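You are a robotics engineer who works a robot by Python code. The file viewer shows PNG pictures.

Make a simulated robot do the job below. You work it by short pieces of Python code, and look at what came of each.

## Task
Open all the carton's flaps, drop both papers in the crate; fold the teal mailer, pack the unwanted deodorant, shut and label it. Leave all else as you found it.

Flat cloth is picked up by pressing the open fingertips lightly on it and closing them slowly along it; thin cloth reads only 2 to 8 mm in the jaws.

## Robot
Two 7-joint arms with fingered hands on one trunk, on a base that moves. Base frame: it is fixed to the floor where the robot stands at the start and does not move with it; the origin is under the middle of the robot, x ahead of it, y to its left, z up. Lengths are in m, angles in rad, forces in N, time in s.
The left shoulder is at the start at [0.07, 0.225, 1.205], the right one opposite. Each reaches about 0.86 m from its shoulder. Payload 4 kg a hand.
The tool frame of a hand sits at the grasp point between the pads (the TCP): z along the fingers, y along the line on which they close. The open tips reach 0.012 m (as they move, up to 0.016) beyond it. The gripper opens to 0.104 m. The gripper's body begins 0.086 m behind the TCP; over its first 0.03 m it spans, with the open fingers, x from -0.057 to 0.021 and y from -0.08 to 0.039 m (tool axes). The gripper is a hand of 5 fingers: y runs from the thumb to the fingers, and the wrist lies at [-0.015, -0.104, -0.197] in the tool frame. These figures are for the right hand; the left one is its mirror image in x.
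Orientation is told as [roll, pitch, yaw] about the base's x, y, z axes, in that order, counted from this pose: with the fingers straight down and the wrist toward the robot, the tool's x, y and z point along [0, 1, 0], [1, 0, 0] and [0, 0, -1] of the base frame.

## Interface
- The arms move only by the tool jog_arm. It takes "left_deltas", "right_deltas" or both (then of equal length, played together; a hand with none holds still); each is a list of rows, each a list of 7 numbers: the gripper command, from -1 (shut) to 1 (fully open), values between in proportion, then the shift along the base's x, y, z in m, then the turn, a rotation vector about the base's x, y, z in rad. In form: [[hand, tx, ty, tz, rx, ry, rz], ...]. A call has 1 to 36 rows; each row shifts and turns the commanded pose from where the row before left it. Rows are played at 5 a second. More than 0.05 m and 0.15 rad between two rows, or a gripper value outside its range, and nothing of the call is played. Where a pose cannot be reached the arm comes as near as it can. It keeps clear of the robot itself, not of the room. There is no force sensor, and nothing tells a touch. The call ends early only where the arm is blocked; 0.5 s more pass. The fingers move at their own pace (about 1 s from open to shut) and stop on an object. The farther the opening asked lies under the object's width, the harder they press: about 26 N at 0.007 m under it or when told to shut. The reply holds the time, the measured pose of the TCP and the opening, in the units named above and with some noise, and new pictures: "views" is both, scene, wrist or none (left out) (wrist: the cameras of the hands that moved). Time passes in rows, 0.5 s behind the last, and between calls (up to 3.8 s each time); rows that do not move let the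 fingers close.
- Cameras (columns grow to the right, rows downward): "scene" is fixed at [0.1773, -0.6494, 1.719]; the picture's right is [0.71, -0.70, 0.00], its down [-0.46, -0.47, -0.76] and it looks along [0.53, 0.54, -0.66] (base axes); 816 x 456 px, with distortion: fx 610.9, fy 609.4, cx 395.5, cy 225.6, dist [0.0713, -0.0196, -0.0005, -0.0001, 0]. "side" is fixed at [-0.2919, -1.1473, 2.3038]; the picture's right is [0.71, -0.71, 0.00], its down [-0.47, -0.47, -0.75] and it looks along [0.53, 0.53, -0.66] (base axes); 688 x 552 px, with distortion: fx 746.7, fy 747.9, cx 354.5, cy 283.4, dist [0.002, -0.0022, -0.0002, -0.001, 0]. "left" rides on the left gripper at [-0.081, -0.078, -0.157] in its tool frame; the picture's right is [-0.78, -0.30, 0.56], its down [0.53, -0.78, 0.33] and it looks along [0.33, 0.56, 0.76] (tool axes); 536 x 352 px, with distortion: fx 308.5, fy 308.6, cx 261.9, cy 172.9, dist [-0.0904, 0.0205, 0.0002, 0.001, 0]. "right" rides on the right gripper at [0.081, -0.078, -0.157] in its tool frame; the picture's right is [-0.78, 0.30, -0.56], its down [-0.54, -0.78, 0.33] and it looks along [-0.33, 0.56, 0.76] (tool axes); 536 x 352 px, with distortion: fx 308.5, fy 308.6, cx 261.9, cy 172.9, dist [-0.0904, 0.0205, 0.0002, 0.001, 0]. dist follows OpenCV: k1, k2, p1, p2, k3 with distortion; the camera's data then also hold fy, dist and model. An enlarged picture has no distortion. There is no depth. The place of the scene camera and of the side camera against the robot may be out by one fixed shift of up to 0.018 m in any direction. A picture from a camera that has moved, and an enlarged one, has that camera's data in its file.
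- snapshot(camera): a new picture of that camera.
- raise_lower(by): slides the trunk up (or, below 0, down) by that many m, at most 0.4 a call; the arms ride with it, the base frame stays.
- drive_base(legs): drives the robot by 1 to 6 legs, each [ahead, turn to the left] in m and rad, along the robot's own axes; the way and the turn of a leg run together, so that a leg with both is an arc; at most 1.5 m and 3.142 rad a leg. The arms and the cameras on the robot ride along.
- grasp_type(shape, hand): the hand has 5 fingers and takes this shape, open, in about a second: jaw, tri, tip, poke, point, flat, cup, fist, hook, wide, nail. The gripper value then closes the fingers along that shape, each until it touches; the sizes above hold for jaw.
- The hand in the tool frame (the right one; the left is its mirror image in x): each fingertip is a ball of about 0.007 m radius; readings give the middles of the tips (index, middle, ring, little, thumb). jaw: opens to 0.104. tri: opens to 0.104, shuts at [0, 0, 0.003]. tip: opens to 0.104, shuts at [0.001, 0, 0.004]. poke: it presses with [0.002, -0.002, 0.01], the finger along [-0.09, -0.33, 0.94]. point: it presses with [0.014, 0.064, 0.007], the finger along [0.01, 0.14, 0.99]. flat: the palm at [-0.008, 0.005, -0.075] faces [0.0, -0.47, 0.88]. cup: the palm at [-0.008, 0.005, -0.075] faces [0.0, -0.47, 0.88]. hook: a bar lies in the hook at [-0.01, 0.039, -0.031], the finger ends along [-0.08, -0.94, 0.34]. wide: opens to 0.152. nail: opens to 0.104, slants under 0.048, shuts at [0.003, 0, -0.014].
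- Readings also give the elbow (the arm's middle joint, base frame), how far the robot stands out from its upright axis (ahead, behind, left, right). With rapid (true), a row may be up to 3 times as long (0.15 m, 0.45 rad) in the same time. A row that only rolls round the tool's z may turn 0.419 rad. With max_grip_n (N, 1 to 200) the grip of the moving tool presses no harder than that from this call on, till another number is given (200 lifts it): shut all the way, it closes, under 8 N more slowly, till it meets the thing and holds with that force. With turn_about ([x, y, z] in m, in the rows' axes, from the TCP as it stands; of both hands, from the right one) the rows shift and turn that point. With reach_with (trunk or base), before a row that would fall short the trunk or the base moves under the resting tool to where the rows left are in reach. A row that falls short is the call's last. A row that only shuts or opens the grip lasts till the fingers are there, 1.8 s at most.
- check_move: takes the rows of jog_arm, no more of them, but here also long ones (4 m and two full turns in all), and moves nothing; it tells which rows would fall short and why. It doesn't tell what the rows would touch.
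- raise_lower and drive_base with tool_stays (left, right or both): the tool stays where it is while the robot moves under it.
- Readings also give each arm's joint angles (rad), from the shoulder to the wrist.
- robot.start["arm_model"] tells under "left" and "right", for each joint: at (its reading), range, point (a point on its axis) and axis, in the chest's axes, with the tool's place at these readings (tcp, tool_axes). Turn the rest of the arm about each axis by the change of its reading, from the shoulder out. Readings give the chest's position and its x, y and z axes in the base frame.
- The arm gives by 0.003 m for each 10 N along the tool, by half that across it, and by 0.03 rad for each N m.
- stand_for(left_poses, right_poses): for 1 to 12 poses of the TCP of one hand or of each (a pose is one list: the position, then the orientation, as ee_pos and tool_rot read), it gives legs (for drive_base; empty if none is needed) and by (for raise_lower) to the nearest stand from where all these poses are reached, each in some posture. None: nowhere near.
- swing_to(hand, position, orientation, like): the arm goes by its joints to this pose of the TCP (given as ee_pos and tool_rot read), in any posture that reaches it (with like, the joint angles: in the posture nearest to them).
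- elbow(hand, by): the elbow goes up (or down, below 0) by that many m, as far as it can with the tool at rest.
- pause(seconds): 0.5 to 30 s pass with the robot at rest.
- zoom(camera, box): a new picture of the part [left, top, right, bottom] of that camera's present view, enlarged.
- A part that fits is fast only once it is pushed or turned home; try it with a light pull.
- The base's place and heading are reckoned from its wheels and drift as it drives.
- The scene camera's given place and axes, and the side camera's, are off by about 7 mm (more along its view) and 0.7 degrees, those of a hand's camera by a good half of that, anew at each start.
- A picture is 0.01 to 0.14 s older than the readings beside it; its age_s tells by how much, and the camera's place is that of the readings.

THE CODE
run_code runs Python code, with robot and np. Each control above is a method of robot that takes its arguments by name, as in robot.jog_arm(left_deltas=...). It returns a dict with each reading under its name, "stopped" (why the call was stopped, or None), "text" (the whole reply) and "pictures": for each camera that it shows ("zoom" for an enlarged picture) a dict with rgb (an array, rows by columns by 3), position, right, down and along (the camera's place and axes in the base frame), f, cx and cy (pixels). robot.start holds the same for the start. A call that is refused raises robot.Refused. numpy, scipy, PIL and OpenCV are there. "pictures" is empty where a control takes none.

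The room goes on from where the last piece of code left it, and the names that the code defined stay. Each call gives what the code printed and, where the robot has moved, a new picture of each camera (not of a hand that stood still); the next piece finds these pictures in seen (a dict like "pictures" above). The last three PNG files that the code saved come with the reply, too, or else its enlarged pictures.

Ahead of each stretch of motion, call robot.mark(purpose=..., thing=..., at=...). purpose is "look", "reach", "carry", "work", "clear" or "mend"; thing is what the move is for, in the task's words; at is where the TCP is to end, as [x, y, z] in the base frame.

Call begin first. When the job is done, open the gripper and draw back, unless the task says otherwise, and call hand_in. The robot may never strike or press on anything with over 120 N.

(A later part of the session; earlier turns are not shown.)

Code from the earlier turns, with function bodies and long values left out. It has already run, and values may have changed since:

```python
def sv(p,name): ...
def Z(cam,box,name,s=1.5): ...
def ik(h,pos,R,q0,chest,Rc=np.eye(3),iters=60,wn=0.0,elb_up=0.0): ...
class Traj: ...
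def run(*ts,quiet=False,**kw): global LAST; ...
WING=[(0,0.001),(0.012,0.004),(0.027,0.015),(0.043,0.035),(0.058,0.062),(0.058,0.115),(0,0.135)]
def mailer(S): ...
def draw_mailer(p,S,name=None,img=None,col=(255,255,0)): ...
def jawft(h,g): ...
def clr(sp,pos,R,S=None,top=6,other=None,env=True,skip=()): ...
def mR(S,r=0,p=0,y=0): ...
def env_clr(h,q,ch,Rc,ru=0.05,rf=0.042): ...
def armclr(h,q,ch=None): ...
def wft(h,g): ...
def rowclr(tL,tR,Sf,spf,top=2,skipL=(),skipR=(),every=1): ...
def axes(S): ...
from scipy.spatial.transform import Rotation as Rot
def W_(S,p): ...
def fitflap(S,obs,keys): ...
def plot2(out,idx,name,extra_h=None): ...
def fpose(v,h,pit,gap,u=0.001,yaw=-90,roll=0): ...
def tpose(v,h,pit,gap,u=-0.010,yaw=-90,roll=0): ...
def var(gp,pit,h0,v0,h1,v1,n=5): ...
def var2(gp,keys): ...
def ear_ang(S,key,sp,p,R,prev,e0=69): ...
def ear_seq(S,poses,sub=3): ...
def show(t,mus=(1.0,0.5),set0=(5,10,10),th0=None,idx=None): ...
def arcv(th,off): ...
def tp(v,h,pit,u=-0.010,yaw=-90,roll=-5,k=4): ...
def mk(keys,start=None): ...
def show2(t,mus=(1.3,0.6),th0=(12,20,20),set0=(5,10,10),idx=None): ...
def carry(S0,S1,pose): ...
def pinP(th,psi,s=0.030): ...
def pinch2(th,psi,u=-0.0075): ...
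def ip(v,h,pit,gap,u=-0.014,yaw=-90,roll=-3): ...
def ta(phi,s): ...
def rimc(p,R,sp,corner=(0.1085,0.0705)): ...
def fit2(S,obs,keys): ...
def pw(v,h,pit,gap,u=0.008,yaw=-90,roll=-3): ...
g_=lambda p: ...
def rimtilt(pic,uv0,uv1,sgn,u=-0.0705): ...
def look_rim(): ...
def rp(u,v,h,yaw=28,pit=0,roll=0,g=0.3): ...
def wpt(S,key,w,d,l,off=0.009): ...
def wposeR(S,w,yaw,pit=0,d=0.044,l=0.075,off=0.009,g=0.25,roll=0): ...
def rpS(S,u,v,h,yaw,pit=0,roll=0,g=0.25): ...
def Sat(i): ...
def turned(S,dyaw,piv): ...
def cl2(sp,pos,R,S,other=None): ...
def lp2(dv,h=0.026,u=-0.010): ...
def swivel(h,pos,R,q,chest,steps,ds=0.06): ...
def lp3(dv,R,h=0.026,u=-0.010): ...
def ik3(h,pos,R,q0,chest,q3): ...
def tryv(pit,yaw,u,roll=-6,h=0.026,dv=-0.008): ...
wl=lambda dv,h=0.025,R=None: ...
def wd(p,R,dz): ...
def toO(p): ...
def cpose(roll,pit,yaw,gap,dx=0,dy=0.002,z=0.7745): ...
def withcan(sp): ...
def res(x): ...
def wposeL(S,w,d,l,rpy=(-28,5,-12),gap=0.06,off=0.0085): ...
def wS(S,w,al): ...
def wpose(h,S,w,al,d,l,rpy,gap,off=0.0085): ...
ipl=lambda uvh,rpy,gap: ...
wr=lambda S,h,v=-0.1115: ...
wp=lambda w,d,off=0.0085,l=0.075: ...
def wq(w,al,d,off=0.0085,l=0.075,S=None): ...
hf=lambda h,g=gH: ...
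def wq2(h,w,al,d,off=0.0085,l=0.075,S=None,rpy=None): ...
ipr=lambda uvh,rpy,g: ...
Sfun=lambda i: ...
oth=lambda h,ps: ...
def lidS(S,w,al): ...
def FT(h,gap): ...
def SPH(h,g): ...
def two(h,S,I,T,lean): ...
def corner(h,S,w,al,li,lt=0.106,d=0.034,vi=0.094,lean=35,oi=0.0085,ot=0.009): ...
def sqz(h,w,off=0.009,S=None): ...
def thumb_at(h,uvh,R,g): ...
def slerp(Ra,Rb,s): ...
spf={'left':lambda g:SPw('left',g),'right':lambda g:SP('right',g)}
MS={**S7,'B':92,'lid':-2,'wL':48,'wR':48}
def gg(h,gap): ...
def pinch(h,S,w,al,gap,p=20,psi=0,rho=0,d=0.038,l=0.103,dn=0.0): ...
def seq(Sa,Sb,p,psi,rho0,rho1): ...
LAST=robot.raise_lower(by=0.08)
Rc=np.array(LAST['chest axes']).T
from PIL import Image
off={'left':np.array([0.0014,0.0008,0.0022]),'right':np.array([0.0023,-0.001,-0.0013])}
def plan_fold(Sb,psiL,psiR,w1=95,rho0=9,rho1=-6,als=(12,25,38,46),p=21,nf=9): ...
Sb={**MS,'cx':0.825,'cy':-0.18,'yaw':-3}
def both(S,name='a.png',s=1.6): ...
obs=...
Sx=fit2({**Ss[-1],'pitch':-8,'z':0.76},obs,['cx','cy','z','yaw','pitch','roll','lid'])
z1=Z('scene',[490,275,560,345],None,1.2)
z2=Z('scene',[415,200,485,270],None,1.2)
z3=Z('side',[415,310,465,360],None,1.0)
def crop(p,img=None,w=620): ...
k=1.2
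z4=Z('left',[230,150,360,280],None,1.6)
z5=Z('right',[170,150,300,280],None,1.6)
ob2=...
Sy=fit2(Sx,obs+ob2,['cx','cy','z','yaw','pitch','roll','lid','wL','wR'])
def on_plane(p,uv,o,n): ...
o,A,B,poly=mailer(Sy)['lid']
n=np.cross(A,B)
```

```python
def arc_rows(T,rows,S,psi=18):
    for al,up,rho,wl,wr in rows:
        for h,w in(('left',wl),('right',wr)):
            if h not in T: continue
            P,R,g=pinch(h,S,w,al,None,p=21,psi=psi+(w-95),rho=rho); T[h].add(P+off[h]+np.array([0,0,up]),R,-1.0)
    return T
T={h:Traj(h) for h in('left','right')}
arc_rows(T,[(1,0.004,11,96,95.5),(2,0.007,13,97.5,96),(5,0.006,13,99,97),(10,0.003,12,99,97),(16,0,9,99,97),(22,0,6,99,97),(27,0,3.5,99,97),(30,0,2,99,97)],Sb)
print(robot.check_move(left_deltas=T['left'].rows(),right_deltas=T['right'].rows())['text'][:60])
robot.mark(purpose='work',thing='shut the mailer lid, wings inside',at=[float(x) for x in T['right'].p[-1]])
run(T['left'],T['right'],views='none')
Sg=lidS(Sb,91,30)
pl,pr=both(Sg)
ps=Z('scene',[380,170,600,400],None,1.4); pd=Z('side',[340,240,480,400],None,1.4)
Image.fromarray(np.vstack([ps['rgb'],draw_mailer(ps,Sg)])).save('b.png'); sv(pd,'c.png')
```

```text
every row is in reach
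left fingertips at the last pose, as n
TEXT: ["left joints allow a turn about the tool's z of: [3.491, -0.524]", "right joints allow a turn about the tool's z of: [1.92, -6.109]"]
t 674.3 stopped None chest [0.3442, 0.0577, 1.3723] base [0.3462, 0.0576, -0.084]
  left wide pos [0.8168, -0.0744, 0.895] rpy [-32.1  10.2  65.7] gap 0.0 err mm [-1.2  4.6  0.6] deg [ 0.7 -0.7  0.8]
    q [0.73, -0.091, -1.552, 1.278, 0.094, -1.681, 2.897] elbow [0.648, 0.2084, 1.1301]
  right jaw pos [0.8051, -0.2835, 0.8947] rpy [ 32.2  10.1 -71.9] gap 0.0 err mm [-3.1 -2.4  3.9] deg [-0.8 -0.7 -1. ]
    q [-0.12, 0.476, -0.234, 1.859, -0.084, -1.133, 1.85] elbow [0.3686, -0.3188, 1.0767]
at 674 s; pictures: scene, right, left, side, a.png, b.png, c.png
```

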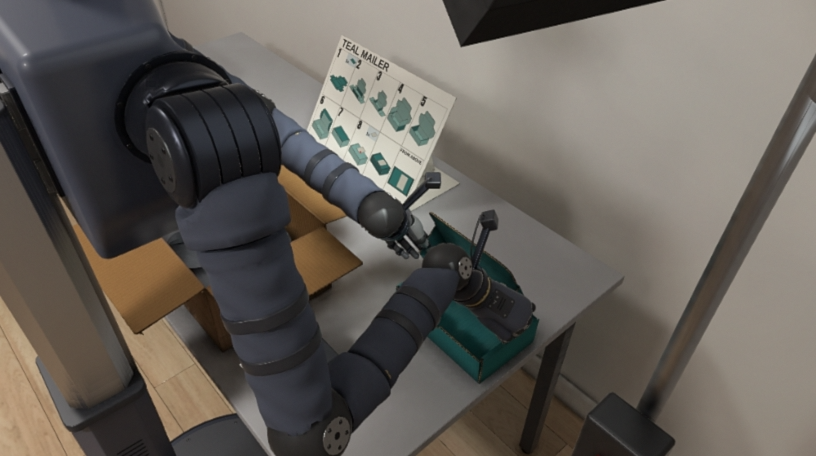

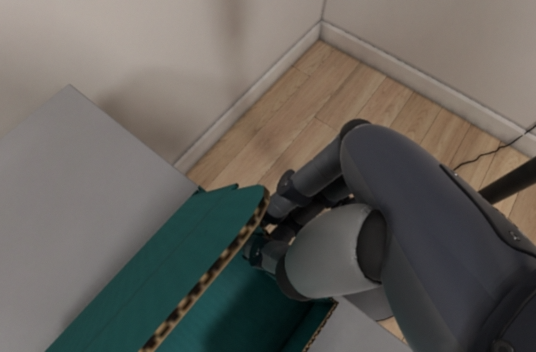

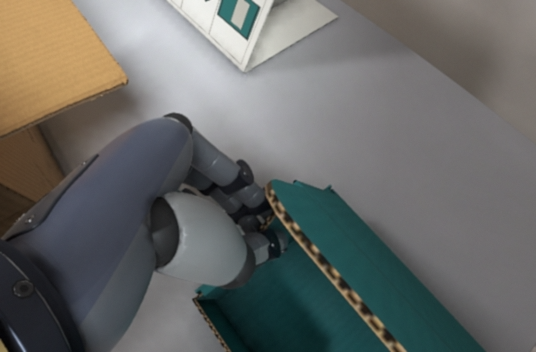

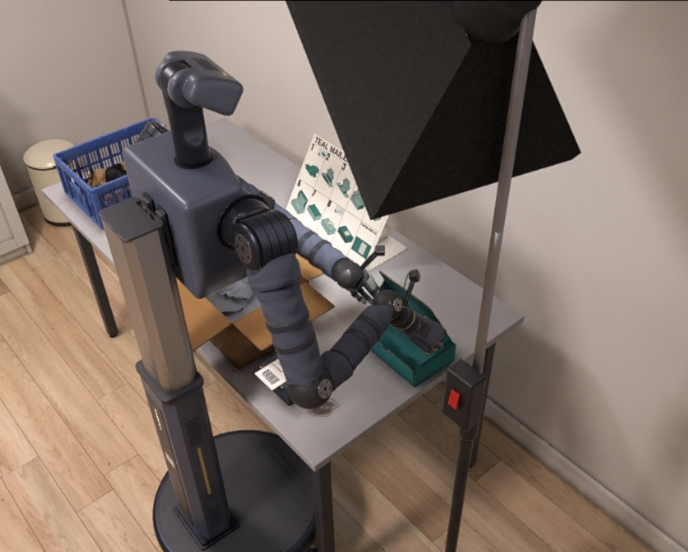

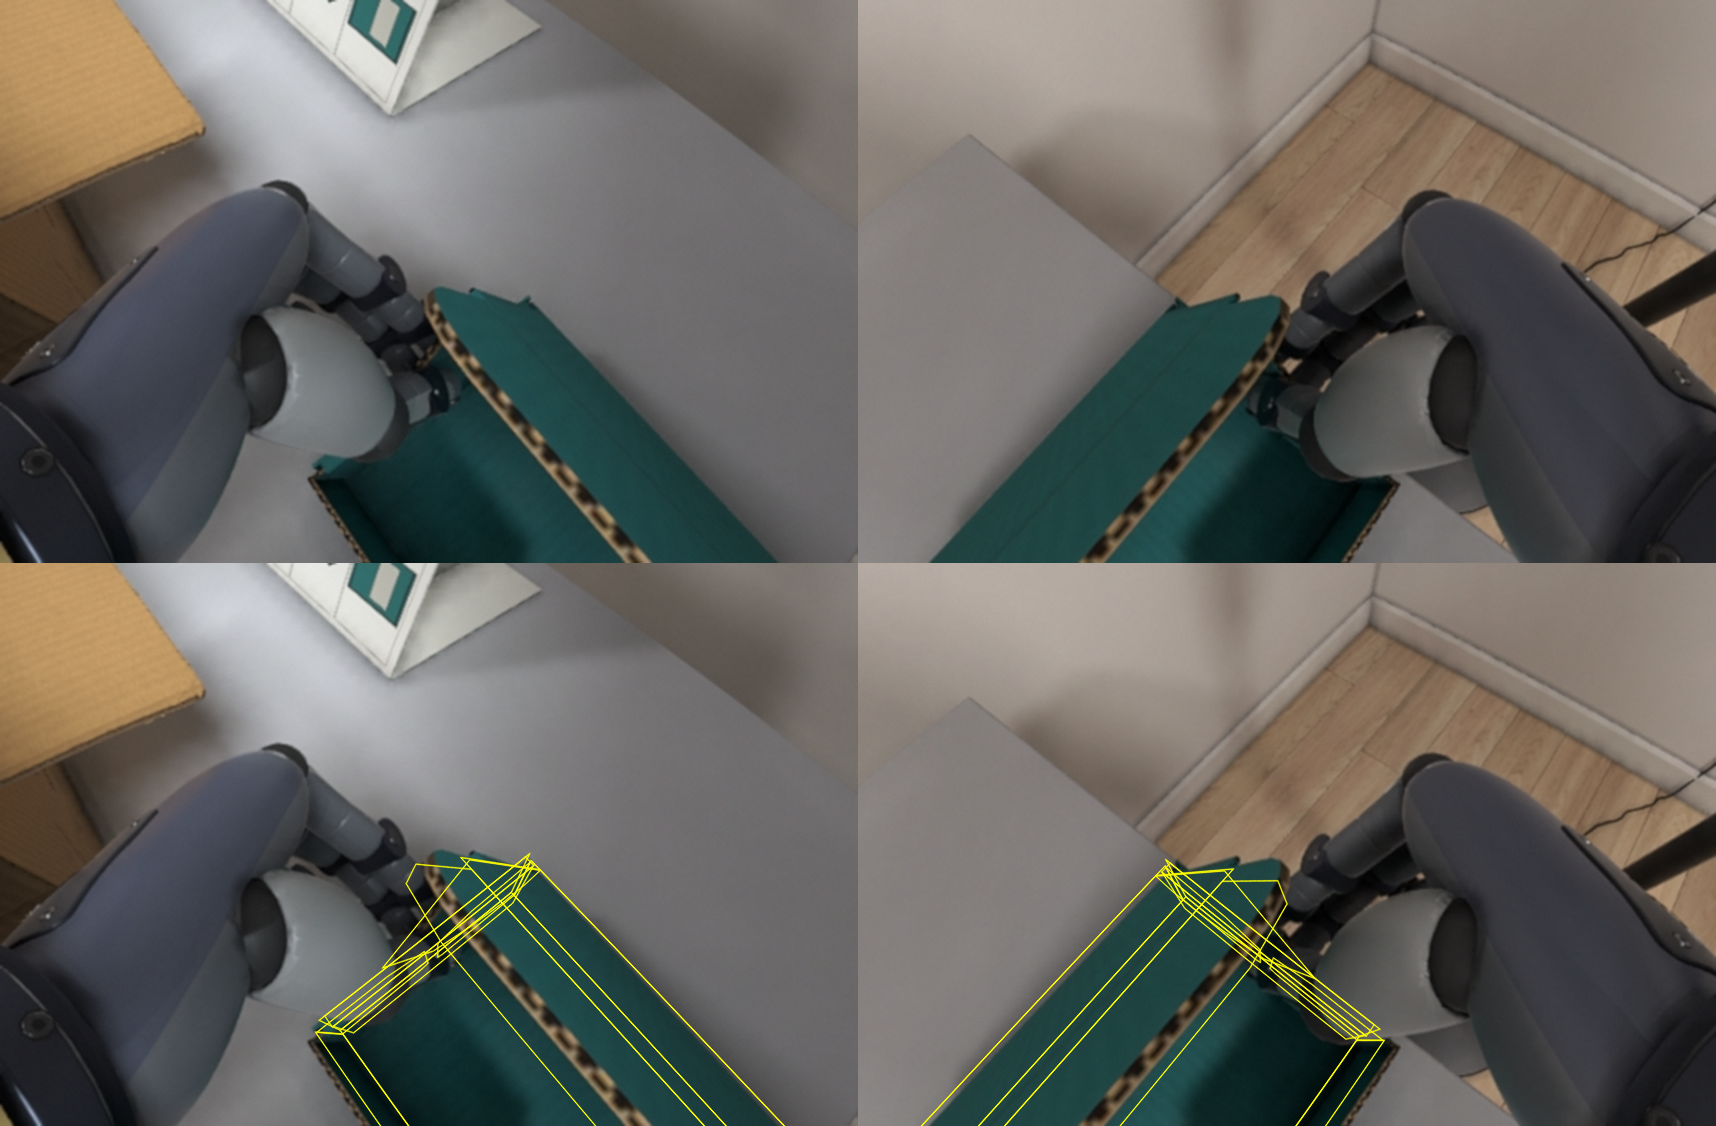

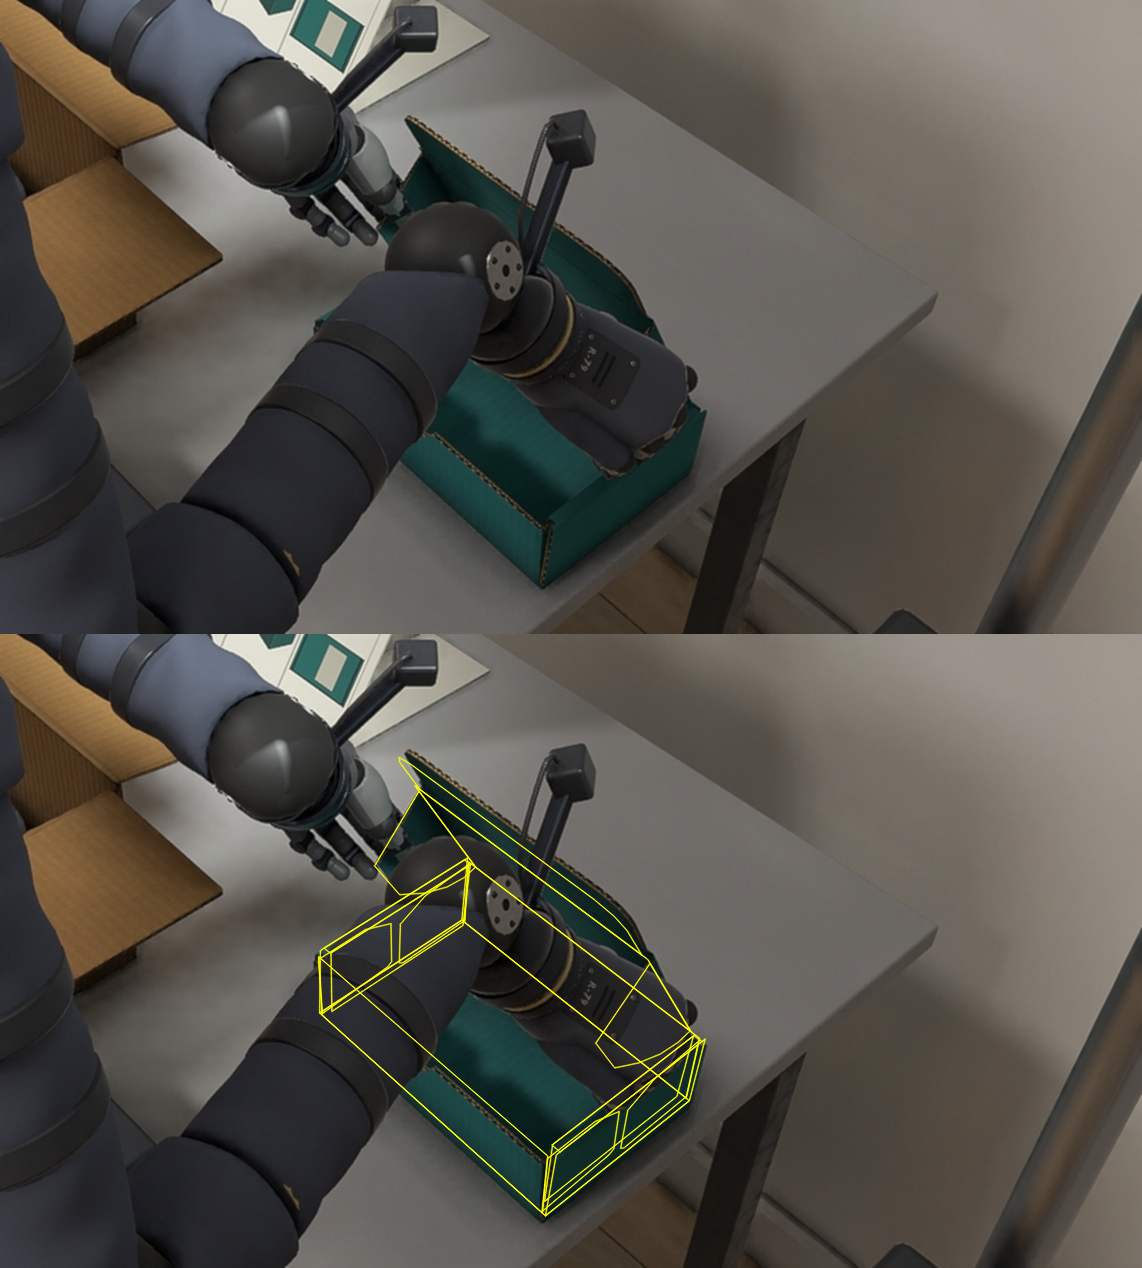

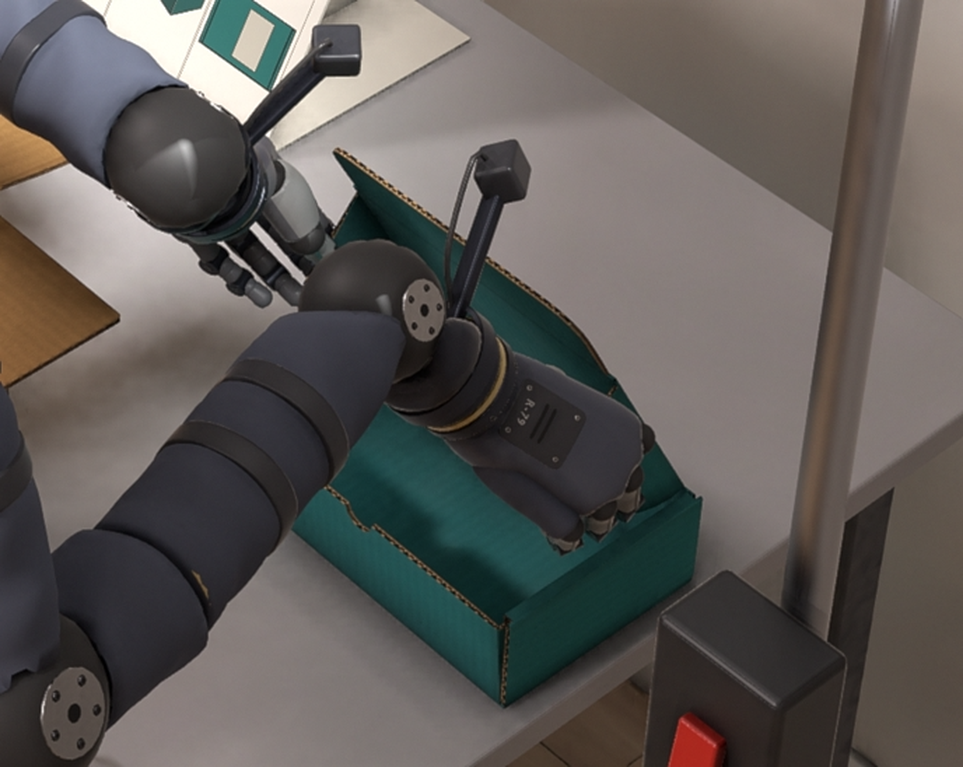

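```python
obs=[(ps,(546,527),'F',0.068,0.1125),(ps,(542,586),'R',0,-0.074),(ps,(705,411),'R',0.068,0.074),(ps,(692,471),'R',0,0.074),(ps,(316,324),'F',0.068,-0.1125),
     (pd,(503,624),'F',0.068,0.1125),(pd,(504,706),'R',0,-0.074),(pd,(700,499),'R',0.068,0.074),(pd,(693,579),'R',0,0.074),
     (ps,(420,155),'lid',0.143,0.105),(pd,(356,193),'lid',0.143,0.105),(pd,(615,379),'lid',0.143,-0.105),(ps,(654,325),'lid',0.143,-0.105),
     (pl,(310,479),'F',0.068,-0.1125),(pr,(1395-858,485),'F',0.068,0.1125),(pl,(472,290),'lid',0.143,0.105),(pr,(1238-858,296),'lid',0.143,-0.105)]
Sg=fit2(Sg,obs,['cx','cy','yaw','lid','F'])
C_,r_,n_=spf['left'](0.0)
for nm in dict.fromkeys(n_):
    m=n_==nm; print(nm,m.sum(),np.round(C_[m][0],3),np.round(C_[m][-1],3),np.round(r_[m].max(),4))
```

```text
{'cx': 0.8221, 'cy': -0.1826, 'yaw': -3.4771, 'lid': 26.0803, 'F': 84.6436} [-2.  1.  1.  1.  0. -1. -3.  1.  0.  2. -4.  3.  1. -1.  0. -2. -2. -1. -0. -6. -2. -5. -1.  5. -2. -0.  2. -3. -0. -5.  1.  3. -1. -1.]
idx1 10 [-0.012  0.03  -0.077] [-0.009  0.049 -0.038] 0.0095
idx2 7 [-0.009  0.049 -0.038] [-0.007  0.049 -0.012] 0.0088
idx3 5 [-0.007  0.049 -0.012] [-0.006  0.045  0.003] 0.007
palm 49 [-0.012  0.03  -0.077] [ 0.035 -0.035 -0.113] 0.0135
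mid1 10 [ 0.008  0.033 -0.075] [ 0.01   0.053 -0.037] 0.0095
mid2 7 [ 0.01   0.053 -0.037] [ 0.01   0.051 -0.011] 0.0088
mid3 5 [ 0.01   0.051 -0.011] [0.011 0.045 0.004] 0.007
ring1 10 [ 0.028  0.03  -0.078] [ 0.028  0.052 -0.041] 0.0095
ring2 7 [ 0.028  0.052 -0.041] [ 0.028  0.052 -0.015] 0.0088
ring3 5 [ 0.028  0.052 -0.015] [0.028 0.046 0.   ] 0.007
lit1 9 [ 0.046  0.021 -0.084] [ 0.044  0.044 -0.054] 0.0095
lit2 6 [ 0.044  0.044 -0.054] [ 0.043  0.047 -0.032] 0.0088
lit3 5 [ 0.043  0.047 -0.032] [ 0.043  0.044 -0.017] 0.007
th1 11 [-0.007 -0.027 -0.091] [-0.009 -0.035 -0.068] 0.018
th2 9 [-0.01  -0.04  -0.052] [-0.006 -0.046 -0.018] 0.01
th3 6 [-0.006 -0.046 -0.018] [ 0.    -0.046  0.002] 0.0075
collar 3 [ 0.015 -0.055 -0.132] [ 0.015 -0.075 -0.158] 0.038
wrist 2 [ 0.015 -0.104 -0.197] [ 0.015 -0.104 -0.197] 0.044
cam 7 [-0.085 -0.085 -0.166] [-0.03 -0.08 -0.17] 0.02
idxN 3 [-0.009  0.051  0.011] [-0.003  0.051  0.011] 0.0011
midN 3 [0.008 0.05  0.012] [0.014 0.05  0.012] 0.0011
ringN 3 [0.025 0.051 0.008] [0.031 0.051 0.008] 0.0011
litN 3 [ 0.04   0.051 -0.01 ] [ 0.046  0.051 -0.01 ] 0.0011
thN 3 [-0.001 -0.053  0.008] [ 0.005 -0.053  0.008] 0.0011
at 674 s; pictures: none, as the robot has not moved
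```

```python
for g in (0.4,0.7,1.0):
    C_,r_,n_=spf['left'](g); print(g,[ (nm,np.round(C_[n_==nm][[0,-1]],3).tolist()) for nm in('idx3','idxN','th3','thN')])
MS={**MS,'cx':Sg['cx'],'cy':Sg['cy'],'yaw':Sg['yaw'],'F':85}
def LS(al,t=0,w=89,S=None):
    S=MS if S is None else S; return {**lidS(S,w,al),'tuck':t}
def on_panel(S,key,a,v,off):
    o,A,B,poly=mailer(S)[key]; n=-np.cross(A,B); Vv=axes(S)[1]; return o+A*a+Vv*v+n*off
def Xpose(S,l,v,yaw,pit,roll,g,pen=0.0):
    R=Rot.from_rotvec(axes(S)[1]*np.radians(roll)).as_matrix()@mR(S,0,pit,yaw); ft=np.array(wft('left',g))
    return on_panel(S,'lid',l,v,0.0015+0.007-pen)-R@ft[0],R,g
chh=np.array(LAST['chest position'])
for yaw,pit,g in((-90,-10,0.9),(-80,-10,0.9),(-70,-10,0.9),(-60,-10,0.9),(-80,-18,1.0),(-70,-18,1.0)):
    for al,t,l in((49,0,0.075),(87,0,0.07),(62,102,0.06)):
        S=LS(al,t); P,R,g_2=Xpose(S,l,0.015,yaw,pit,0,g); r=ik('left',P,R,[0.5,0,-0.8,1.0,0,-0.8,0.5],chh,Rc)
        print(yaw,pit,g,al,np.round(P,3),round(r[1],3),np.round(r[0],1),env_clr('left',r[0],chh,Rc,0.034,0.031),clr(spf['left'](g),P,R,S,top=6))
```

```text
0.4 [('idx3', [[-0.007, 0.054, -0.012], [-0.006, 0.06, 0.003]]), ('idxN', [[-0.009, 0.069, 0.005], [-0.003, 0.069, 0.005]]), ('th3', [[-0.002, -0.054, -0.018], [-0.0, -0.061, 0.002]]), ('thN', [[-0.003, -0.07, 0.004], [0.003, -0.07, 0.004]])]
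0.7 [('idx3', [[-0.007, 0.065, -0.018], [-0.006, 0.071, -0.003]]), ('idxN', [[-0.009, 0.08, -0.001], [-0.003, 0.08, -0.001]]), ('th3', [[-0.002, -0.063, -0.023], [-0.001, -0.073, -0.004]]), ('thN', [[-0.003, -0.082, -0.003], [0.003, -0.082, -0.003]])]
1.0 [('idx3', [[-0.007, 0.079, -0.03], [-0.006, 0.082, -0.015]]), ('idxN', [[-0.008, 0.091, -0.011], [-0.002, 0.091, -0.011]]), ('th3', [[-0.007, -0.076, -0.034], [-0.001, -0.084, -0.015]]), ('thN', [[-0.003, -0.093, -0.013], [0.003, -0.093, -0.013]])]
-90 -10 0.9 49 [ 0.854 -0.094  0.851] 0.0 [ 0.8  0.  -1.1  0.8  1.6 -0.8 -1.3] (110, 'flapFar') 0.5 lid idx3- | 3.3 lid idxN- | 8.9 lid idx2- | 10.3 lid mid3- | 11.9 lid midN- | 19.7 lid mid2-
-90 -10 0.9 87 [ 0.836 -0.092  0.808] 0.0 [ 0.7 -0.  -1.1  0.6  1.6 -0.8 -1.5] (64, 'flapFar') -0.2 lid mid3- | 0.5 lid idx3- | 2.4 lid midN- | 4.5 lid idxN- | 4.8 lid ring3- | 8.1 lid ringN-
-90 -10 0.9 62 [ 0.856 -0.094  0.831] 0.0 [ 0.8 -0.1 -1.1  0.6  1.6 -0.8 -1.4] (93, 'flapFar') 0.5 lid idx3- | 3.6 lid idxN- | 7.0 lid mid3- | 8.7 lid midN- | 11.0 lid idx2- | 18.3 lid ring3-
-80 -10 0.9 49 [ 0.841 -0.093  0.851] 0.0 [ 0.7  0.1 -1.2  1.   1.4 -0.6 -0.9] (99, 'flapFar') 0.5 lid idx3- | 4.4 lid idxN- | 8.1 lid idx2- | 10.2 lid mid3- | 12.9 lid midN- | 19.1 lid mid2-
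-80 -10 0.9 87 [ 0.822 -0.092  0.808] 0.0 [ 0.7  0.1 -1.3  0.9  1.5 -0.6 -1.1] (54, 'flapFar') -0.2 lid mid3- | 0.5 lid idx3- | 2.5 lid midN- | 4.6 lid idxN- | 4.8 lid ring3- | 8.2 lid ringN-
-80 -10 0.9 62 [ 0.843 -0.093  0.831] 0.0 [ 0.7  0.1 -1.2  0.9  1.5 -0.6 -1. ] (80, 'flapFar') 0.5 lid idx3- | 4.4 lid idxN- | 6.9 lid mid3- | 9.4 lid midN- | 10.4 lid idx2- | 18.0 lid mid2-
-70 -10 0.9 49 [ 0.828 -0.095  0.851] 0.0 [ 0.6  0.2 -1.2  1.2  1.  -0.6 -0.5] (93, 'flapFar') 0.5 lid idx3- | 5.5 lid idxN- | 7.4 lid idx2- | 9.8 lid mid3- | 12.5 lid th1- | 13.1 wL th1-
-70 -10 0.9 87 [ 0.809 -0.093  0.808] 0.0 [ 0.6  0.1 -1.3  1.1  1.1 -0.4 -0.5] (49, 'flapFar') -0.3 lid mid3- | 0.5 lid idx3- | 2.5 lid midN- | 4.7 lid idxN- | 4.7 lid ring3- | 8.2 lid ringN-
-70 -10 0.9 62 [ 0.83  -0.095  0.831] 0.0 [ 0.7  0.1 -1.3  1.1  1.1 -0.5 -0.6] (75, 'flapFar') 0.5 lid idx3- | 5.1 lid idxN- | 6.6 lid mid3- | 9.8 lid midN- | 9.9 lid idx2- | 17.4 lid mid2-
-60 -10 0.9 49 [ 0.815 -0.098  0.851] 0.0 [ 0.5  0.1 -1.1  1.3  0.6 -0.6 -0.1] (86, 'flapFar') 0.5 lid idx3- | 2.6 lid th1- | 2.9 tuck th1- | 6.6 lid idxN- | 6.8 lid idx2- | 7.9 wL th1-
-60 -10 0.9 87 [ 0.797 -0.097  0.808] 0.0 [ 0.5  0.1 -1.2  1.2  0.6 -0.5 -0.1] (45, 'flapFar') -0.3 lid mid3- | 0.5 lid idx3- | 2.5 lid midN- | 4.6 lid ring3- | 4.7 lid idxN- | 8.1 lid ringN-
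-60 -10 0.9 62 [ 0.817 -0.099  0.831] 0.0 [ 0.5  0.1 -1.2  1.2  0.6 -0.5 -0.1] (70, 'flapFar') 0.5 lid idx3- | 5.8 lid th1- | 5.9 lid idxN- | 6.1 lid mid3- | 6.3 wL th1- | 9.4 lid idx2-
-80 -18 1.0 49 [ 0.841 -0.095  0.835] 0.0 [ 0.7  0.1 -1.2  0.9  1.8 -0.6 -1.3] (59, 'flapFar') 0.5 lid idx3- | 5.3 lid idxN- | 7.3 lid idx2- | 10.2 lid mid3- | 13.7 lid midN- | 14.7 lid palm-
-80 -18 1.0 87 [ 0.823 -0.094  0.792] 0.0 [ 0.6  0.  -1.2  0.7  1.9 -0.5 -1.5] (14, 'flapFar') -0.2 lid mid3- | 0.5 flapFar wrist- | 0.5 lid idx3- | 3.5 lid midN- | 4.6 lid ring3- | 5.7 lid idxN-
-80 -18 1.0 62 [ 0.843 -0.095  0.816] 0.0 [ 0.7  0.1 -1.2  0.8  1.8 -0.6 -1.5] (41, 'flapFar') 0.5 lid idx3- | 5.4 lid idxN- | 6.9 lid mid3- | 9.5 lid idx2- | 10.4 lid midN- | 17.4 lid mid2-
-70 -18 1.0 49 [ 0.828 -0.096  0.835] 0.0 [ 0.8  0.2 -1.5  1.1  1.6 -0.2 -0.8] (53, 'flapFar') 0.5 lid idx3- | 6.4 lid idx2- | 6.4 lid idxN- | 6.7 lid palm- | 6.7 wL palm- | 8.8 tuck palm-
-70 -18 1.0 87 [ 0.81  -0.095  0.792] 0.0 [ 1.   0.  -2.2  0.9  1.4  0.2  0. ] (8, 'flapFar') -5.4 flapFar wrist- | -0.2 flapR cam- | -0.2 lid mid3- | 0.5 lid idx3- | 3.6 lid midN- | 4.5 lid ring3-
-70 -18 1.0 62 [ 0.83  -0.097  0.816] 0.0 [ 0.7  0.2 -1.5  1.   1.8 -0.2 -1. ] (34, 'flapFar') 0.5 lid idx3- | 6.1 lid idxN- | 6.6 lid mid3- | 8.8 lid idx2- | 10.9 lid midN- | 16.6 lid mid2-
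at 674 s; pictures: none, as the robot has not moved
```

```python
def Ypose(S,e,v,yaw,tilt,g,pen=0.0,pit=0):
    R=Rot.from_rotvec(axes(S)[1]*np.radians(tilt)).as_matrix()@mR(S,0,pit,yaw); ft=np.array(jawft('right',g))
    return on_panel(S,'tuck',e,v,0.0015+0.0075-pen)-R@ft[4],R,g
qR=np.array(LAST['right_joint angles'])
for yaw,g in((0,1.0),(0,0.4),(-20,1.0),(-35,1.0),(-35,0.4)):
    for al,t,tilt,e in((87,0,0,0.053),(84,45,-15,0.053),(74,75,-30,0.053),(62,104,-35,0.053),(62,104,-50,0.053)):
        S=LS(al,t); PX,RX,gX=Xpose(S,0.06,0.015,-70,-10,0,0.9); P,R,_g=Ypose(S,e,0.0,yaw,tilt,g); r=ik('right',P,R,[0,0.4,0,1.8,0,-1.0,0.5],chh,Rc)
        print(yaw,g,al,tilt,round(r[1],3),np.round(r[0],1),armclr('right',r[0],chh),clr(spf['right'](g),P,R,S,top=5,other=(spf['left'](gX),PX,RX)))
```

```text
0 1.0 87 0 0.0 [-0.2  0.3 -0.3  1.8  0.  -1.   0.4] (276, 248) 0.5 tuck th3- | 2.5 other idxN+ | 3.8 tuck thN- | 5.2 lid mid3- | 5.3 other idx3+
0 1.0 84 -15 0.0 [-0.3  0.2 -0.2  1.8 -0.2 -0.5  0.5] (299, 199) 0.5 tuck th3- | 1.2 other idxN+ | 1.7 lid mid3- | 2.6 lid idx3- | 3.7 other idx3+
0 1.0 74 -30 0.0 [-0.4  0.1 -0.1  1.7 -0.4 -0.2  0.5] (321, 178) 0.5 tuck th3- | 8.4 other idx3+ | 8.9 tuck thN- | 12.1 other idxN+ | 12.1 tuck th2-
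0 1.0 62 -35 0.0 [-0.4  0.1 -0.1  1.7 -0.5 -0.1  0.5] (322, 185) 0.5 tuck th3- | 8.5 tuck th2- | 8.9 F thN- | 10.0 F th3+ | 10.7 tuck thN-
0 1.0 62 -50 0.0 [-0.4 -0.1  0.1  1.6 -0.6  0.4  0.5] (338, 141) 0.5 tuck th3- | 7.5 F thN+ | 8.4 tuck thN- | 10.0 F th3+ | 13.0 tuck th2-
0 0.4 87 0 0.0 [-0.2  0.3 -0.3  1.9 -0.  -1.   0.4] (279, 248) 0.5 tuck th3- | 1.0 tuck thN- | 1.8 lid midN- | 3.4 lid idxN- | 3.9 lid mid3-
0 0.4 84 -15 0.0 [-0.3  0.2 -0.2  1.8 -0.2 -0.5  0.5] (304, 195) -7.4 lid idx3+ | -6.8 lid mid3+ | -5.1 lid ring3- | 0.5 tuck th3- | 1.0 lid ringN+
0 0.4 74 -30 0.0 [-0.4  0.1 -0.1  1.7 -0.5 -0.1  0.5] (325, 171) 0.5 tuck th3- | 5.1 lid mid3- | 5.6 lid idx3- | 5.6 tuck thN- | 8.4 lid midN-
0 0.4 62 -35 0.0 [-0.4  0.  -0.1  1.7 -0.5 -0.1  0.5] (325, 176) 0.5 tuck th3- | 7.3 F thN+ | 7.5 tuck thN- | 10.0 F th3+ | 12.3 other idxN+
0 0.4 62 -50 0.0 [-0.4 -0.2  0.2  1.6 -0.6  0.4  0.5] (340, 129) 0.5 tuck th3- | 5.1 tuck thN- | 7.4 F thN+ | 10.0 F th3+ | 16.4 tuck th2-
-20 1.0 87 0 0.0 [-0.2  0.1 -0.2  1.8 -0.3 -1.1  0.6] (313, 248) 0.5 tuck th3- | 3.8 tuck thN- | 4.7 lid mid3- | 5.2 lid midN- | 6.0 lid idx3-
-20 1.0 84 -15 0.0 [-0.3  0.  -0.1  1.8 -0.5 -0.6  0.7] (334, 198) -2.3 lid mid3- | -0.3 lid ring3- | 0.4 lid midN- | 0.5 tuck th3- | 0.8 lid idx3-
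-20 1.0 74 -30 0.0 [-0.4 -0.1  0.1  1.7 -0.7 -0.2  0.8] (344, 177) 0.5 tuck th3- | 8.2 tuck thN- | 12.1 tuck th2- | 12.5 F th3- | 18.8 lid ring3-
-20 1.0 62 -35 0.0 [-0.4 -0.2  0.1  1.7 -0.7 -0.1  0.8] (342, 183) 0.5 tuck th3- | 8.5 tuck th2- | 8.7 F thN- | 9.8 tuck thN- | 10.0 F th3+
-20 1.0 62 -50 0.028 [-0.4  0.   0.   1.8 -1.  -0.1  1.2] (308, 195) 0.5 tuck th3- | 7.0 F thN+ | 7.8 tuck thN- | 10.0 F th3+ | 12.9 tuck th2-
-35 1.0 87 0 0.0 [-0.2  0.  -0.1  1.8 -0.5 -1.1  0.8] (338, 248) 0.5 tuck th3- | 3.8 lid mid3- | 3.8 tuck thN- | 4.2 lid midN- | 5.3 lid idx3-
-35 1.0 84 -15 0.0 [-0.3 -0.1 -0.   1.8 -0.7 -0.7  0.9] (351, 199) -7.8 lid ring3- | -7.7 lid mid3+ | -3.9 lid idx3- | -0.6 lid ringN+ | 0.5 tuck th3-
-35 1.0 74 -30 0.0 [-0.4 -0.3  0.2  1.7 -0.8 -0.2  1. ] (355, 178) 0.5 tuck th3- | 3.7 lid ring3- | 7.3 lid mid3- | 7.4 tuck thN- | 8.9 lid lit3-
-35 1.0 62 -35 0.0 [-0.3 -0.3  0.2  1.7 -0.8 -0.2  1. ] (354, 184) 0.5 tuck th3- | 8.7 tuck thN- | 8.8 F thN- | 8.8 tuck th2- | 10.0 F th3+
-35 1.0 62 -50 0.0 [-0.4  0.1 -0.2  1.6 -1.9 -0.6  2.5] (349, 141) 0.5 tuck th3- | 7.0 tuck thN- | 7.2 F thN+ | 10.0 F th3+ | 12.5 lid lit3-
-35 0.4 87 0 0.0 [-0.3  0.  -0.1  1.9 -0.5 -1.1  0.8] (347, 248) 0.5 lid midN- | 0.5 tuck th3- | 0.9 tuck thN- | 2.6 lid idxN- | 2.7 lid mid3-
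-35 0.4 84 -15 0.0 [-0.4 -0.1 -0.   1.8 -0.7 -0.7  1. ] (361, 196) -7.2 lid ring3+ | -6.9 lid idx3+ | -6.6 lid mid3+ | -3.3 lid mid2- | -2.8 lid ring2-
-35 0.4 74 -30 0.0 [-0.4 -0.3  0.2  1.7 -0.9 -0.2  1. ] (366, 172) -7.4 lid ring3- | -7.3 lid mid3- | -5.0 tuck lit3- | -4.1 lid lit3+ | -3.3 lid idx3-
-35 0.4 62 -35 0.0 [-0.4 -0.4  0.2  1.7 -1.  -0.1  1.1] (364, 177) -7.2 lid lit3+ | -7.0 lid ring3- | -5.3 tuck lit3+ | -3.9 lid mid3- | -3.0 lid lit2-
-35 0.4 62 -50 0.0 [-0.4  0.1 -0.2  1.6 -1.9 -0.6  2.5] (352, 131) -5.5 lid ring3- | -2.4 tuck lit3- | -2.0 lid litN+ | -1.9 lid lit3+ | 0.0 tuck litN+
at 674 s; pictures: none, as the robot has not moved
```

```python
for al in (46,52):
  for psi in (4,11,18):
    for p_,rho in((21,-4),(21,0),(28,0),(28,4)):
        S=LS(al,0,88); P,R,g=pinch('right',S,88,al,None,p=p_,psi=psi,rho=rho)
        r=ik('right',P,R,qR,chh,Rc)
        print(al,psi,p_,rho,round(r[1],3),clr(spf['right'](-1),P,R,S,top=3,skip=('wR','R1')),'|| open',clr(spf['right'](gg('right',0.024)),P,R,S,top=2,skip=('wR','R1')))
```

```text
46 4 21 -4 0.0 6.9 tuck th1+ | 15.1 tuck th2+ | 15.8 R ringN- || open 4.5 tuck th1+ | 12.3 tuck th2+
46 4 21 0 0.0 11.9 tuck th1+ | 14.8 R ringN- | 15.2 R litN- || open 9.7 tuck th1+ | 16.4 R ringN-
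46 4 28 0 0.0 14.2 R litN- | 14.2 R ringN+ | 14.2 tuck th1+ || open 10.9 tuck th1+ | 14.1 R ringN-
46 4 28 4 0.0 12.7 R litN- | 13.4 R ringN+ | 13.7 R lit3- || open 13.7 R ringN- | 15.8 tuck th1+
46 11 21 -4 0.0 6.4 tuck th1+ | 15.5 tuck th2+ | 17.0 lid th1+ || open 4.9 tuck th1+ | 13.7 tuck th2+
46 11 21 0 0.0 11.6 tuck th1+ | 16.2 R ringN- | 18.7 R2 ringN+ || open 10.1 tuck th1+ | 18.0 tuck th2+
46 11 28 0 0.0 12.6 tuck th1+ | 15.3 R ringN- | 17.5 R2 ringN+ || open 9.9 tuck th1+ | 16.3 tuck th2+
46 11 28 4 0.0 14.5 R ringN- | 16.8 R2 ringN+ | 17.2 R ring3- || open 14.9 tuck th1+ | 17.3 R ringN-
46 18 21 -4 0.0 5.9 tuck th1+ | 16.0 tuck th2+ | 17.5 lid th1+ || open 4.9 tuck th1+ | 15.3 tuck th2+
46 18 21 0 0.0 11.4 tuck th1+ | 18.3 R ringN- | 19.6 lid idx2+ || open 10.6 tuck th1+ | 19.5 tuck th2+
46 18 28 0 0.0 11.1 tuck th1+ | 17.2 R ringN- | 18.6 tuck th2+ || open 9.0 tuck th1+ | 17.0 tuck th2+
46 18 28 4 0.0 15.8 tuck th1+ | 16.5 R ringN- | 19.3 R ring3- || open 14.0 tuck th1+ | 21.0 R ringN-
52 4 21 -4 0.0 3.6 R ringN- | 6.1 R lit3- | 6.2 R ring3- || open 4.5 tuck th1+ | 9.5 R ring3-
52 4 21 0 0.0 2.8 R ringN- | 4.4 R lit3- | 5.1 R ring3- || open 8.9 R ring3- | 9.7 R ringN-
52 4 28 0 0.0 2.3 R ringN+ | 4.4 R ring3- | 4.7 R lit3- || open 7.4 R ring3- | 7.6 R ringN-
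52 4 28 4 0.0 1.7 R ringN+ | 3.4 R ring3- | 3.6 R lit3- || open 7.0 R ring3- | 7.6 R ringN-
52 11 21 -4 0.0 5.5 R ringN- | 6.4 tuck th1+ | 8.0 R ring3- || open 4.9 tuck th1+ | 13.1 R ring3-
52 11 21 0 0.0 4.9 R ringN- | 7.0 R ring3- | 8.6 eFR ringN- || open 10.1 tuck th1+ | 12.6 R ring3-
52 11 28 0 0.0 3.8 R ringN- | 6.3 R ring3- | 7.4 eFR ringN- || open 9.9 tuck th1+ | 11.1 R ring3-
52 11 28 4 0.0 3.2 R ringN- | 5.4 R ring3- | 6.9 eFR ringN- || open 10.7 R ring3- | 11.3 R ringN-
52 18 21 -4 0.0 5.9 tuck th1+ | 8.5 R ringN- | 10.4 R ring3- || open 4.9 tuck th1+ | 15.3 tuck th2+
52 18 21 0 0.0 8.0 R ringN- | 9.5 R ring3- | 11.4 tuck th1+ || open 10.6 tuck th1+ | 16.1 R ring3-
52 18 28 0 0.0 6.7 R ringN- | 8.8 R ring3- | 10.5 eFR ringN- || open 9.0 tuck th1+ | 14.6 R ring3-
52 18 28 4 0.0 6.3 R ringN- | 8.1 R ring3- | 10.1 eFR ringN- || open 14.0 tuck th1+ | 14.3 R ring3-
at 674 s; pictures: none, as the robot has not moved
```

```python
def arc2(T,h,rows,S=Sb):
    for al,rho,w,psi in rows:
        P,R,g=pinch(h,S,w,al,None,p=21,psi=psi,rho=rho); T[h].add(P+off[h],R,-1.0)
T={h:Traj(h) for h in('left','right')}
arc2(T,'left',[(32,2,98,21),(35.5,1.5,96,18),(38.5,1,93,15),(40,1,91,13)])
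arc2(T,'right',[(32,2,96,18),(35.5,2,94,14),(38.5,2,92,10),(40,2,90,7)])
print(robot.check_move(left_deltas=T['left'].rows(),right_deltas=T['right'].rows())['text'][:60])
rowclr(T['left'],T['right'],LS(39),spf,top=3,skipL=('wL','lid'),skipR=('wR','lid'),every=4)
run(T['left'],T['right'],views='none')
Sg=LS(38)
pl,pr=both(Sg)
ps=Z('scene',[380,170,600,400],None,1.4); pd=Z('side',[340,240,480,400],None,1.4)
Image.fromarray(np.vstack([ps['rgb'],draw_mailer(ps,Sg)])).save('b.png'); sv(pd,'c.png')
print(LAST['left_fingertips'],LAST['right_fingertips'])
```

```text
every row is in reach
left fingertips at the last pose, as n
0  L -16.9 tuck th1+ | -8.5 tuck th2+ | 8.6 tuck th3+ || R -18.6 tuck th1+ | -8.1 tuck th2+ | 9.8 tuck palm-
4  L 12.4 tuck th1+ | 19.5 tuck th2+ | 29.1 tuck palm+ || R 13.2 tuck th1+ | 20.1 tuck th2+ | 24.6 R litN-
TEXT: ["left joints allow a turn about the tool's z of: [3.665, -0.349]", "right joints allow a turn about the tool's z of: [2.443, -5.76]"]
t 675.6 stopped None chest [0.345, 0.0569, 1.3716] base [0.3462, 0.0576, -0.084]
  left wide pos [0.8051, -0.0715, 0.8788] rpy [-40.6   7.6  65.2] gap 0.0 err mm [-1.5  1.6  0.6] deg [ 0.5 -0.4  0.9]
    q [0.59, -0.087, -1.539, 1.258, -0.187, -1.656, 2.964] elbow [0.6127, 0.2114, 1.0999]
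  right jaw pos [0.7914, -0.2871, 0.8774] rpy [ 42.7  10.4 -74.6] gap 0.0 err mm [-4.9 -2.   2.8] deg [-0.5 -0.3 -0.9]
    q [-0.255, 0.4, -0.164, 1.826, -0.25, -0.878, 2.021] elbow [0.3326, -0.2923, 1.0736]
[[-0.0071, 0.0046, 0.0052], [0.0103, 0.0039, 0.0042], [0.0263, -0.0007, 0.0], [0.0437, 0.0018, -0.0124], [-0.0007, -0.0088, 0.003]] [[0.0075, 0.0051, 0.0051], [-0.0132, 0.0012, 0.0044], [-0.0278, -0.0014, -0.0004], [-0.0428, 0.0014, -0.0122], [0.0002, -0.0091, 0.0033]]
at 676 s; pictures: scene, right, left, side, a.png, b.png, c.png
```

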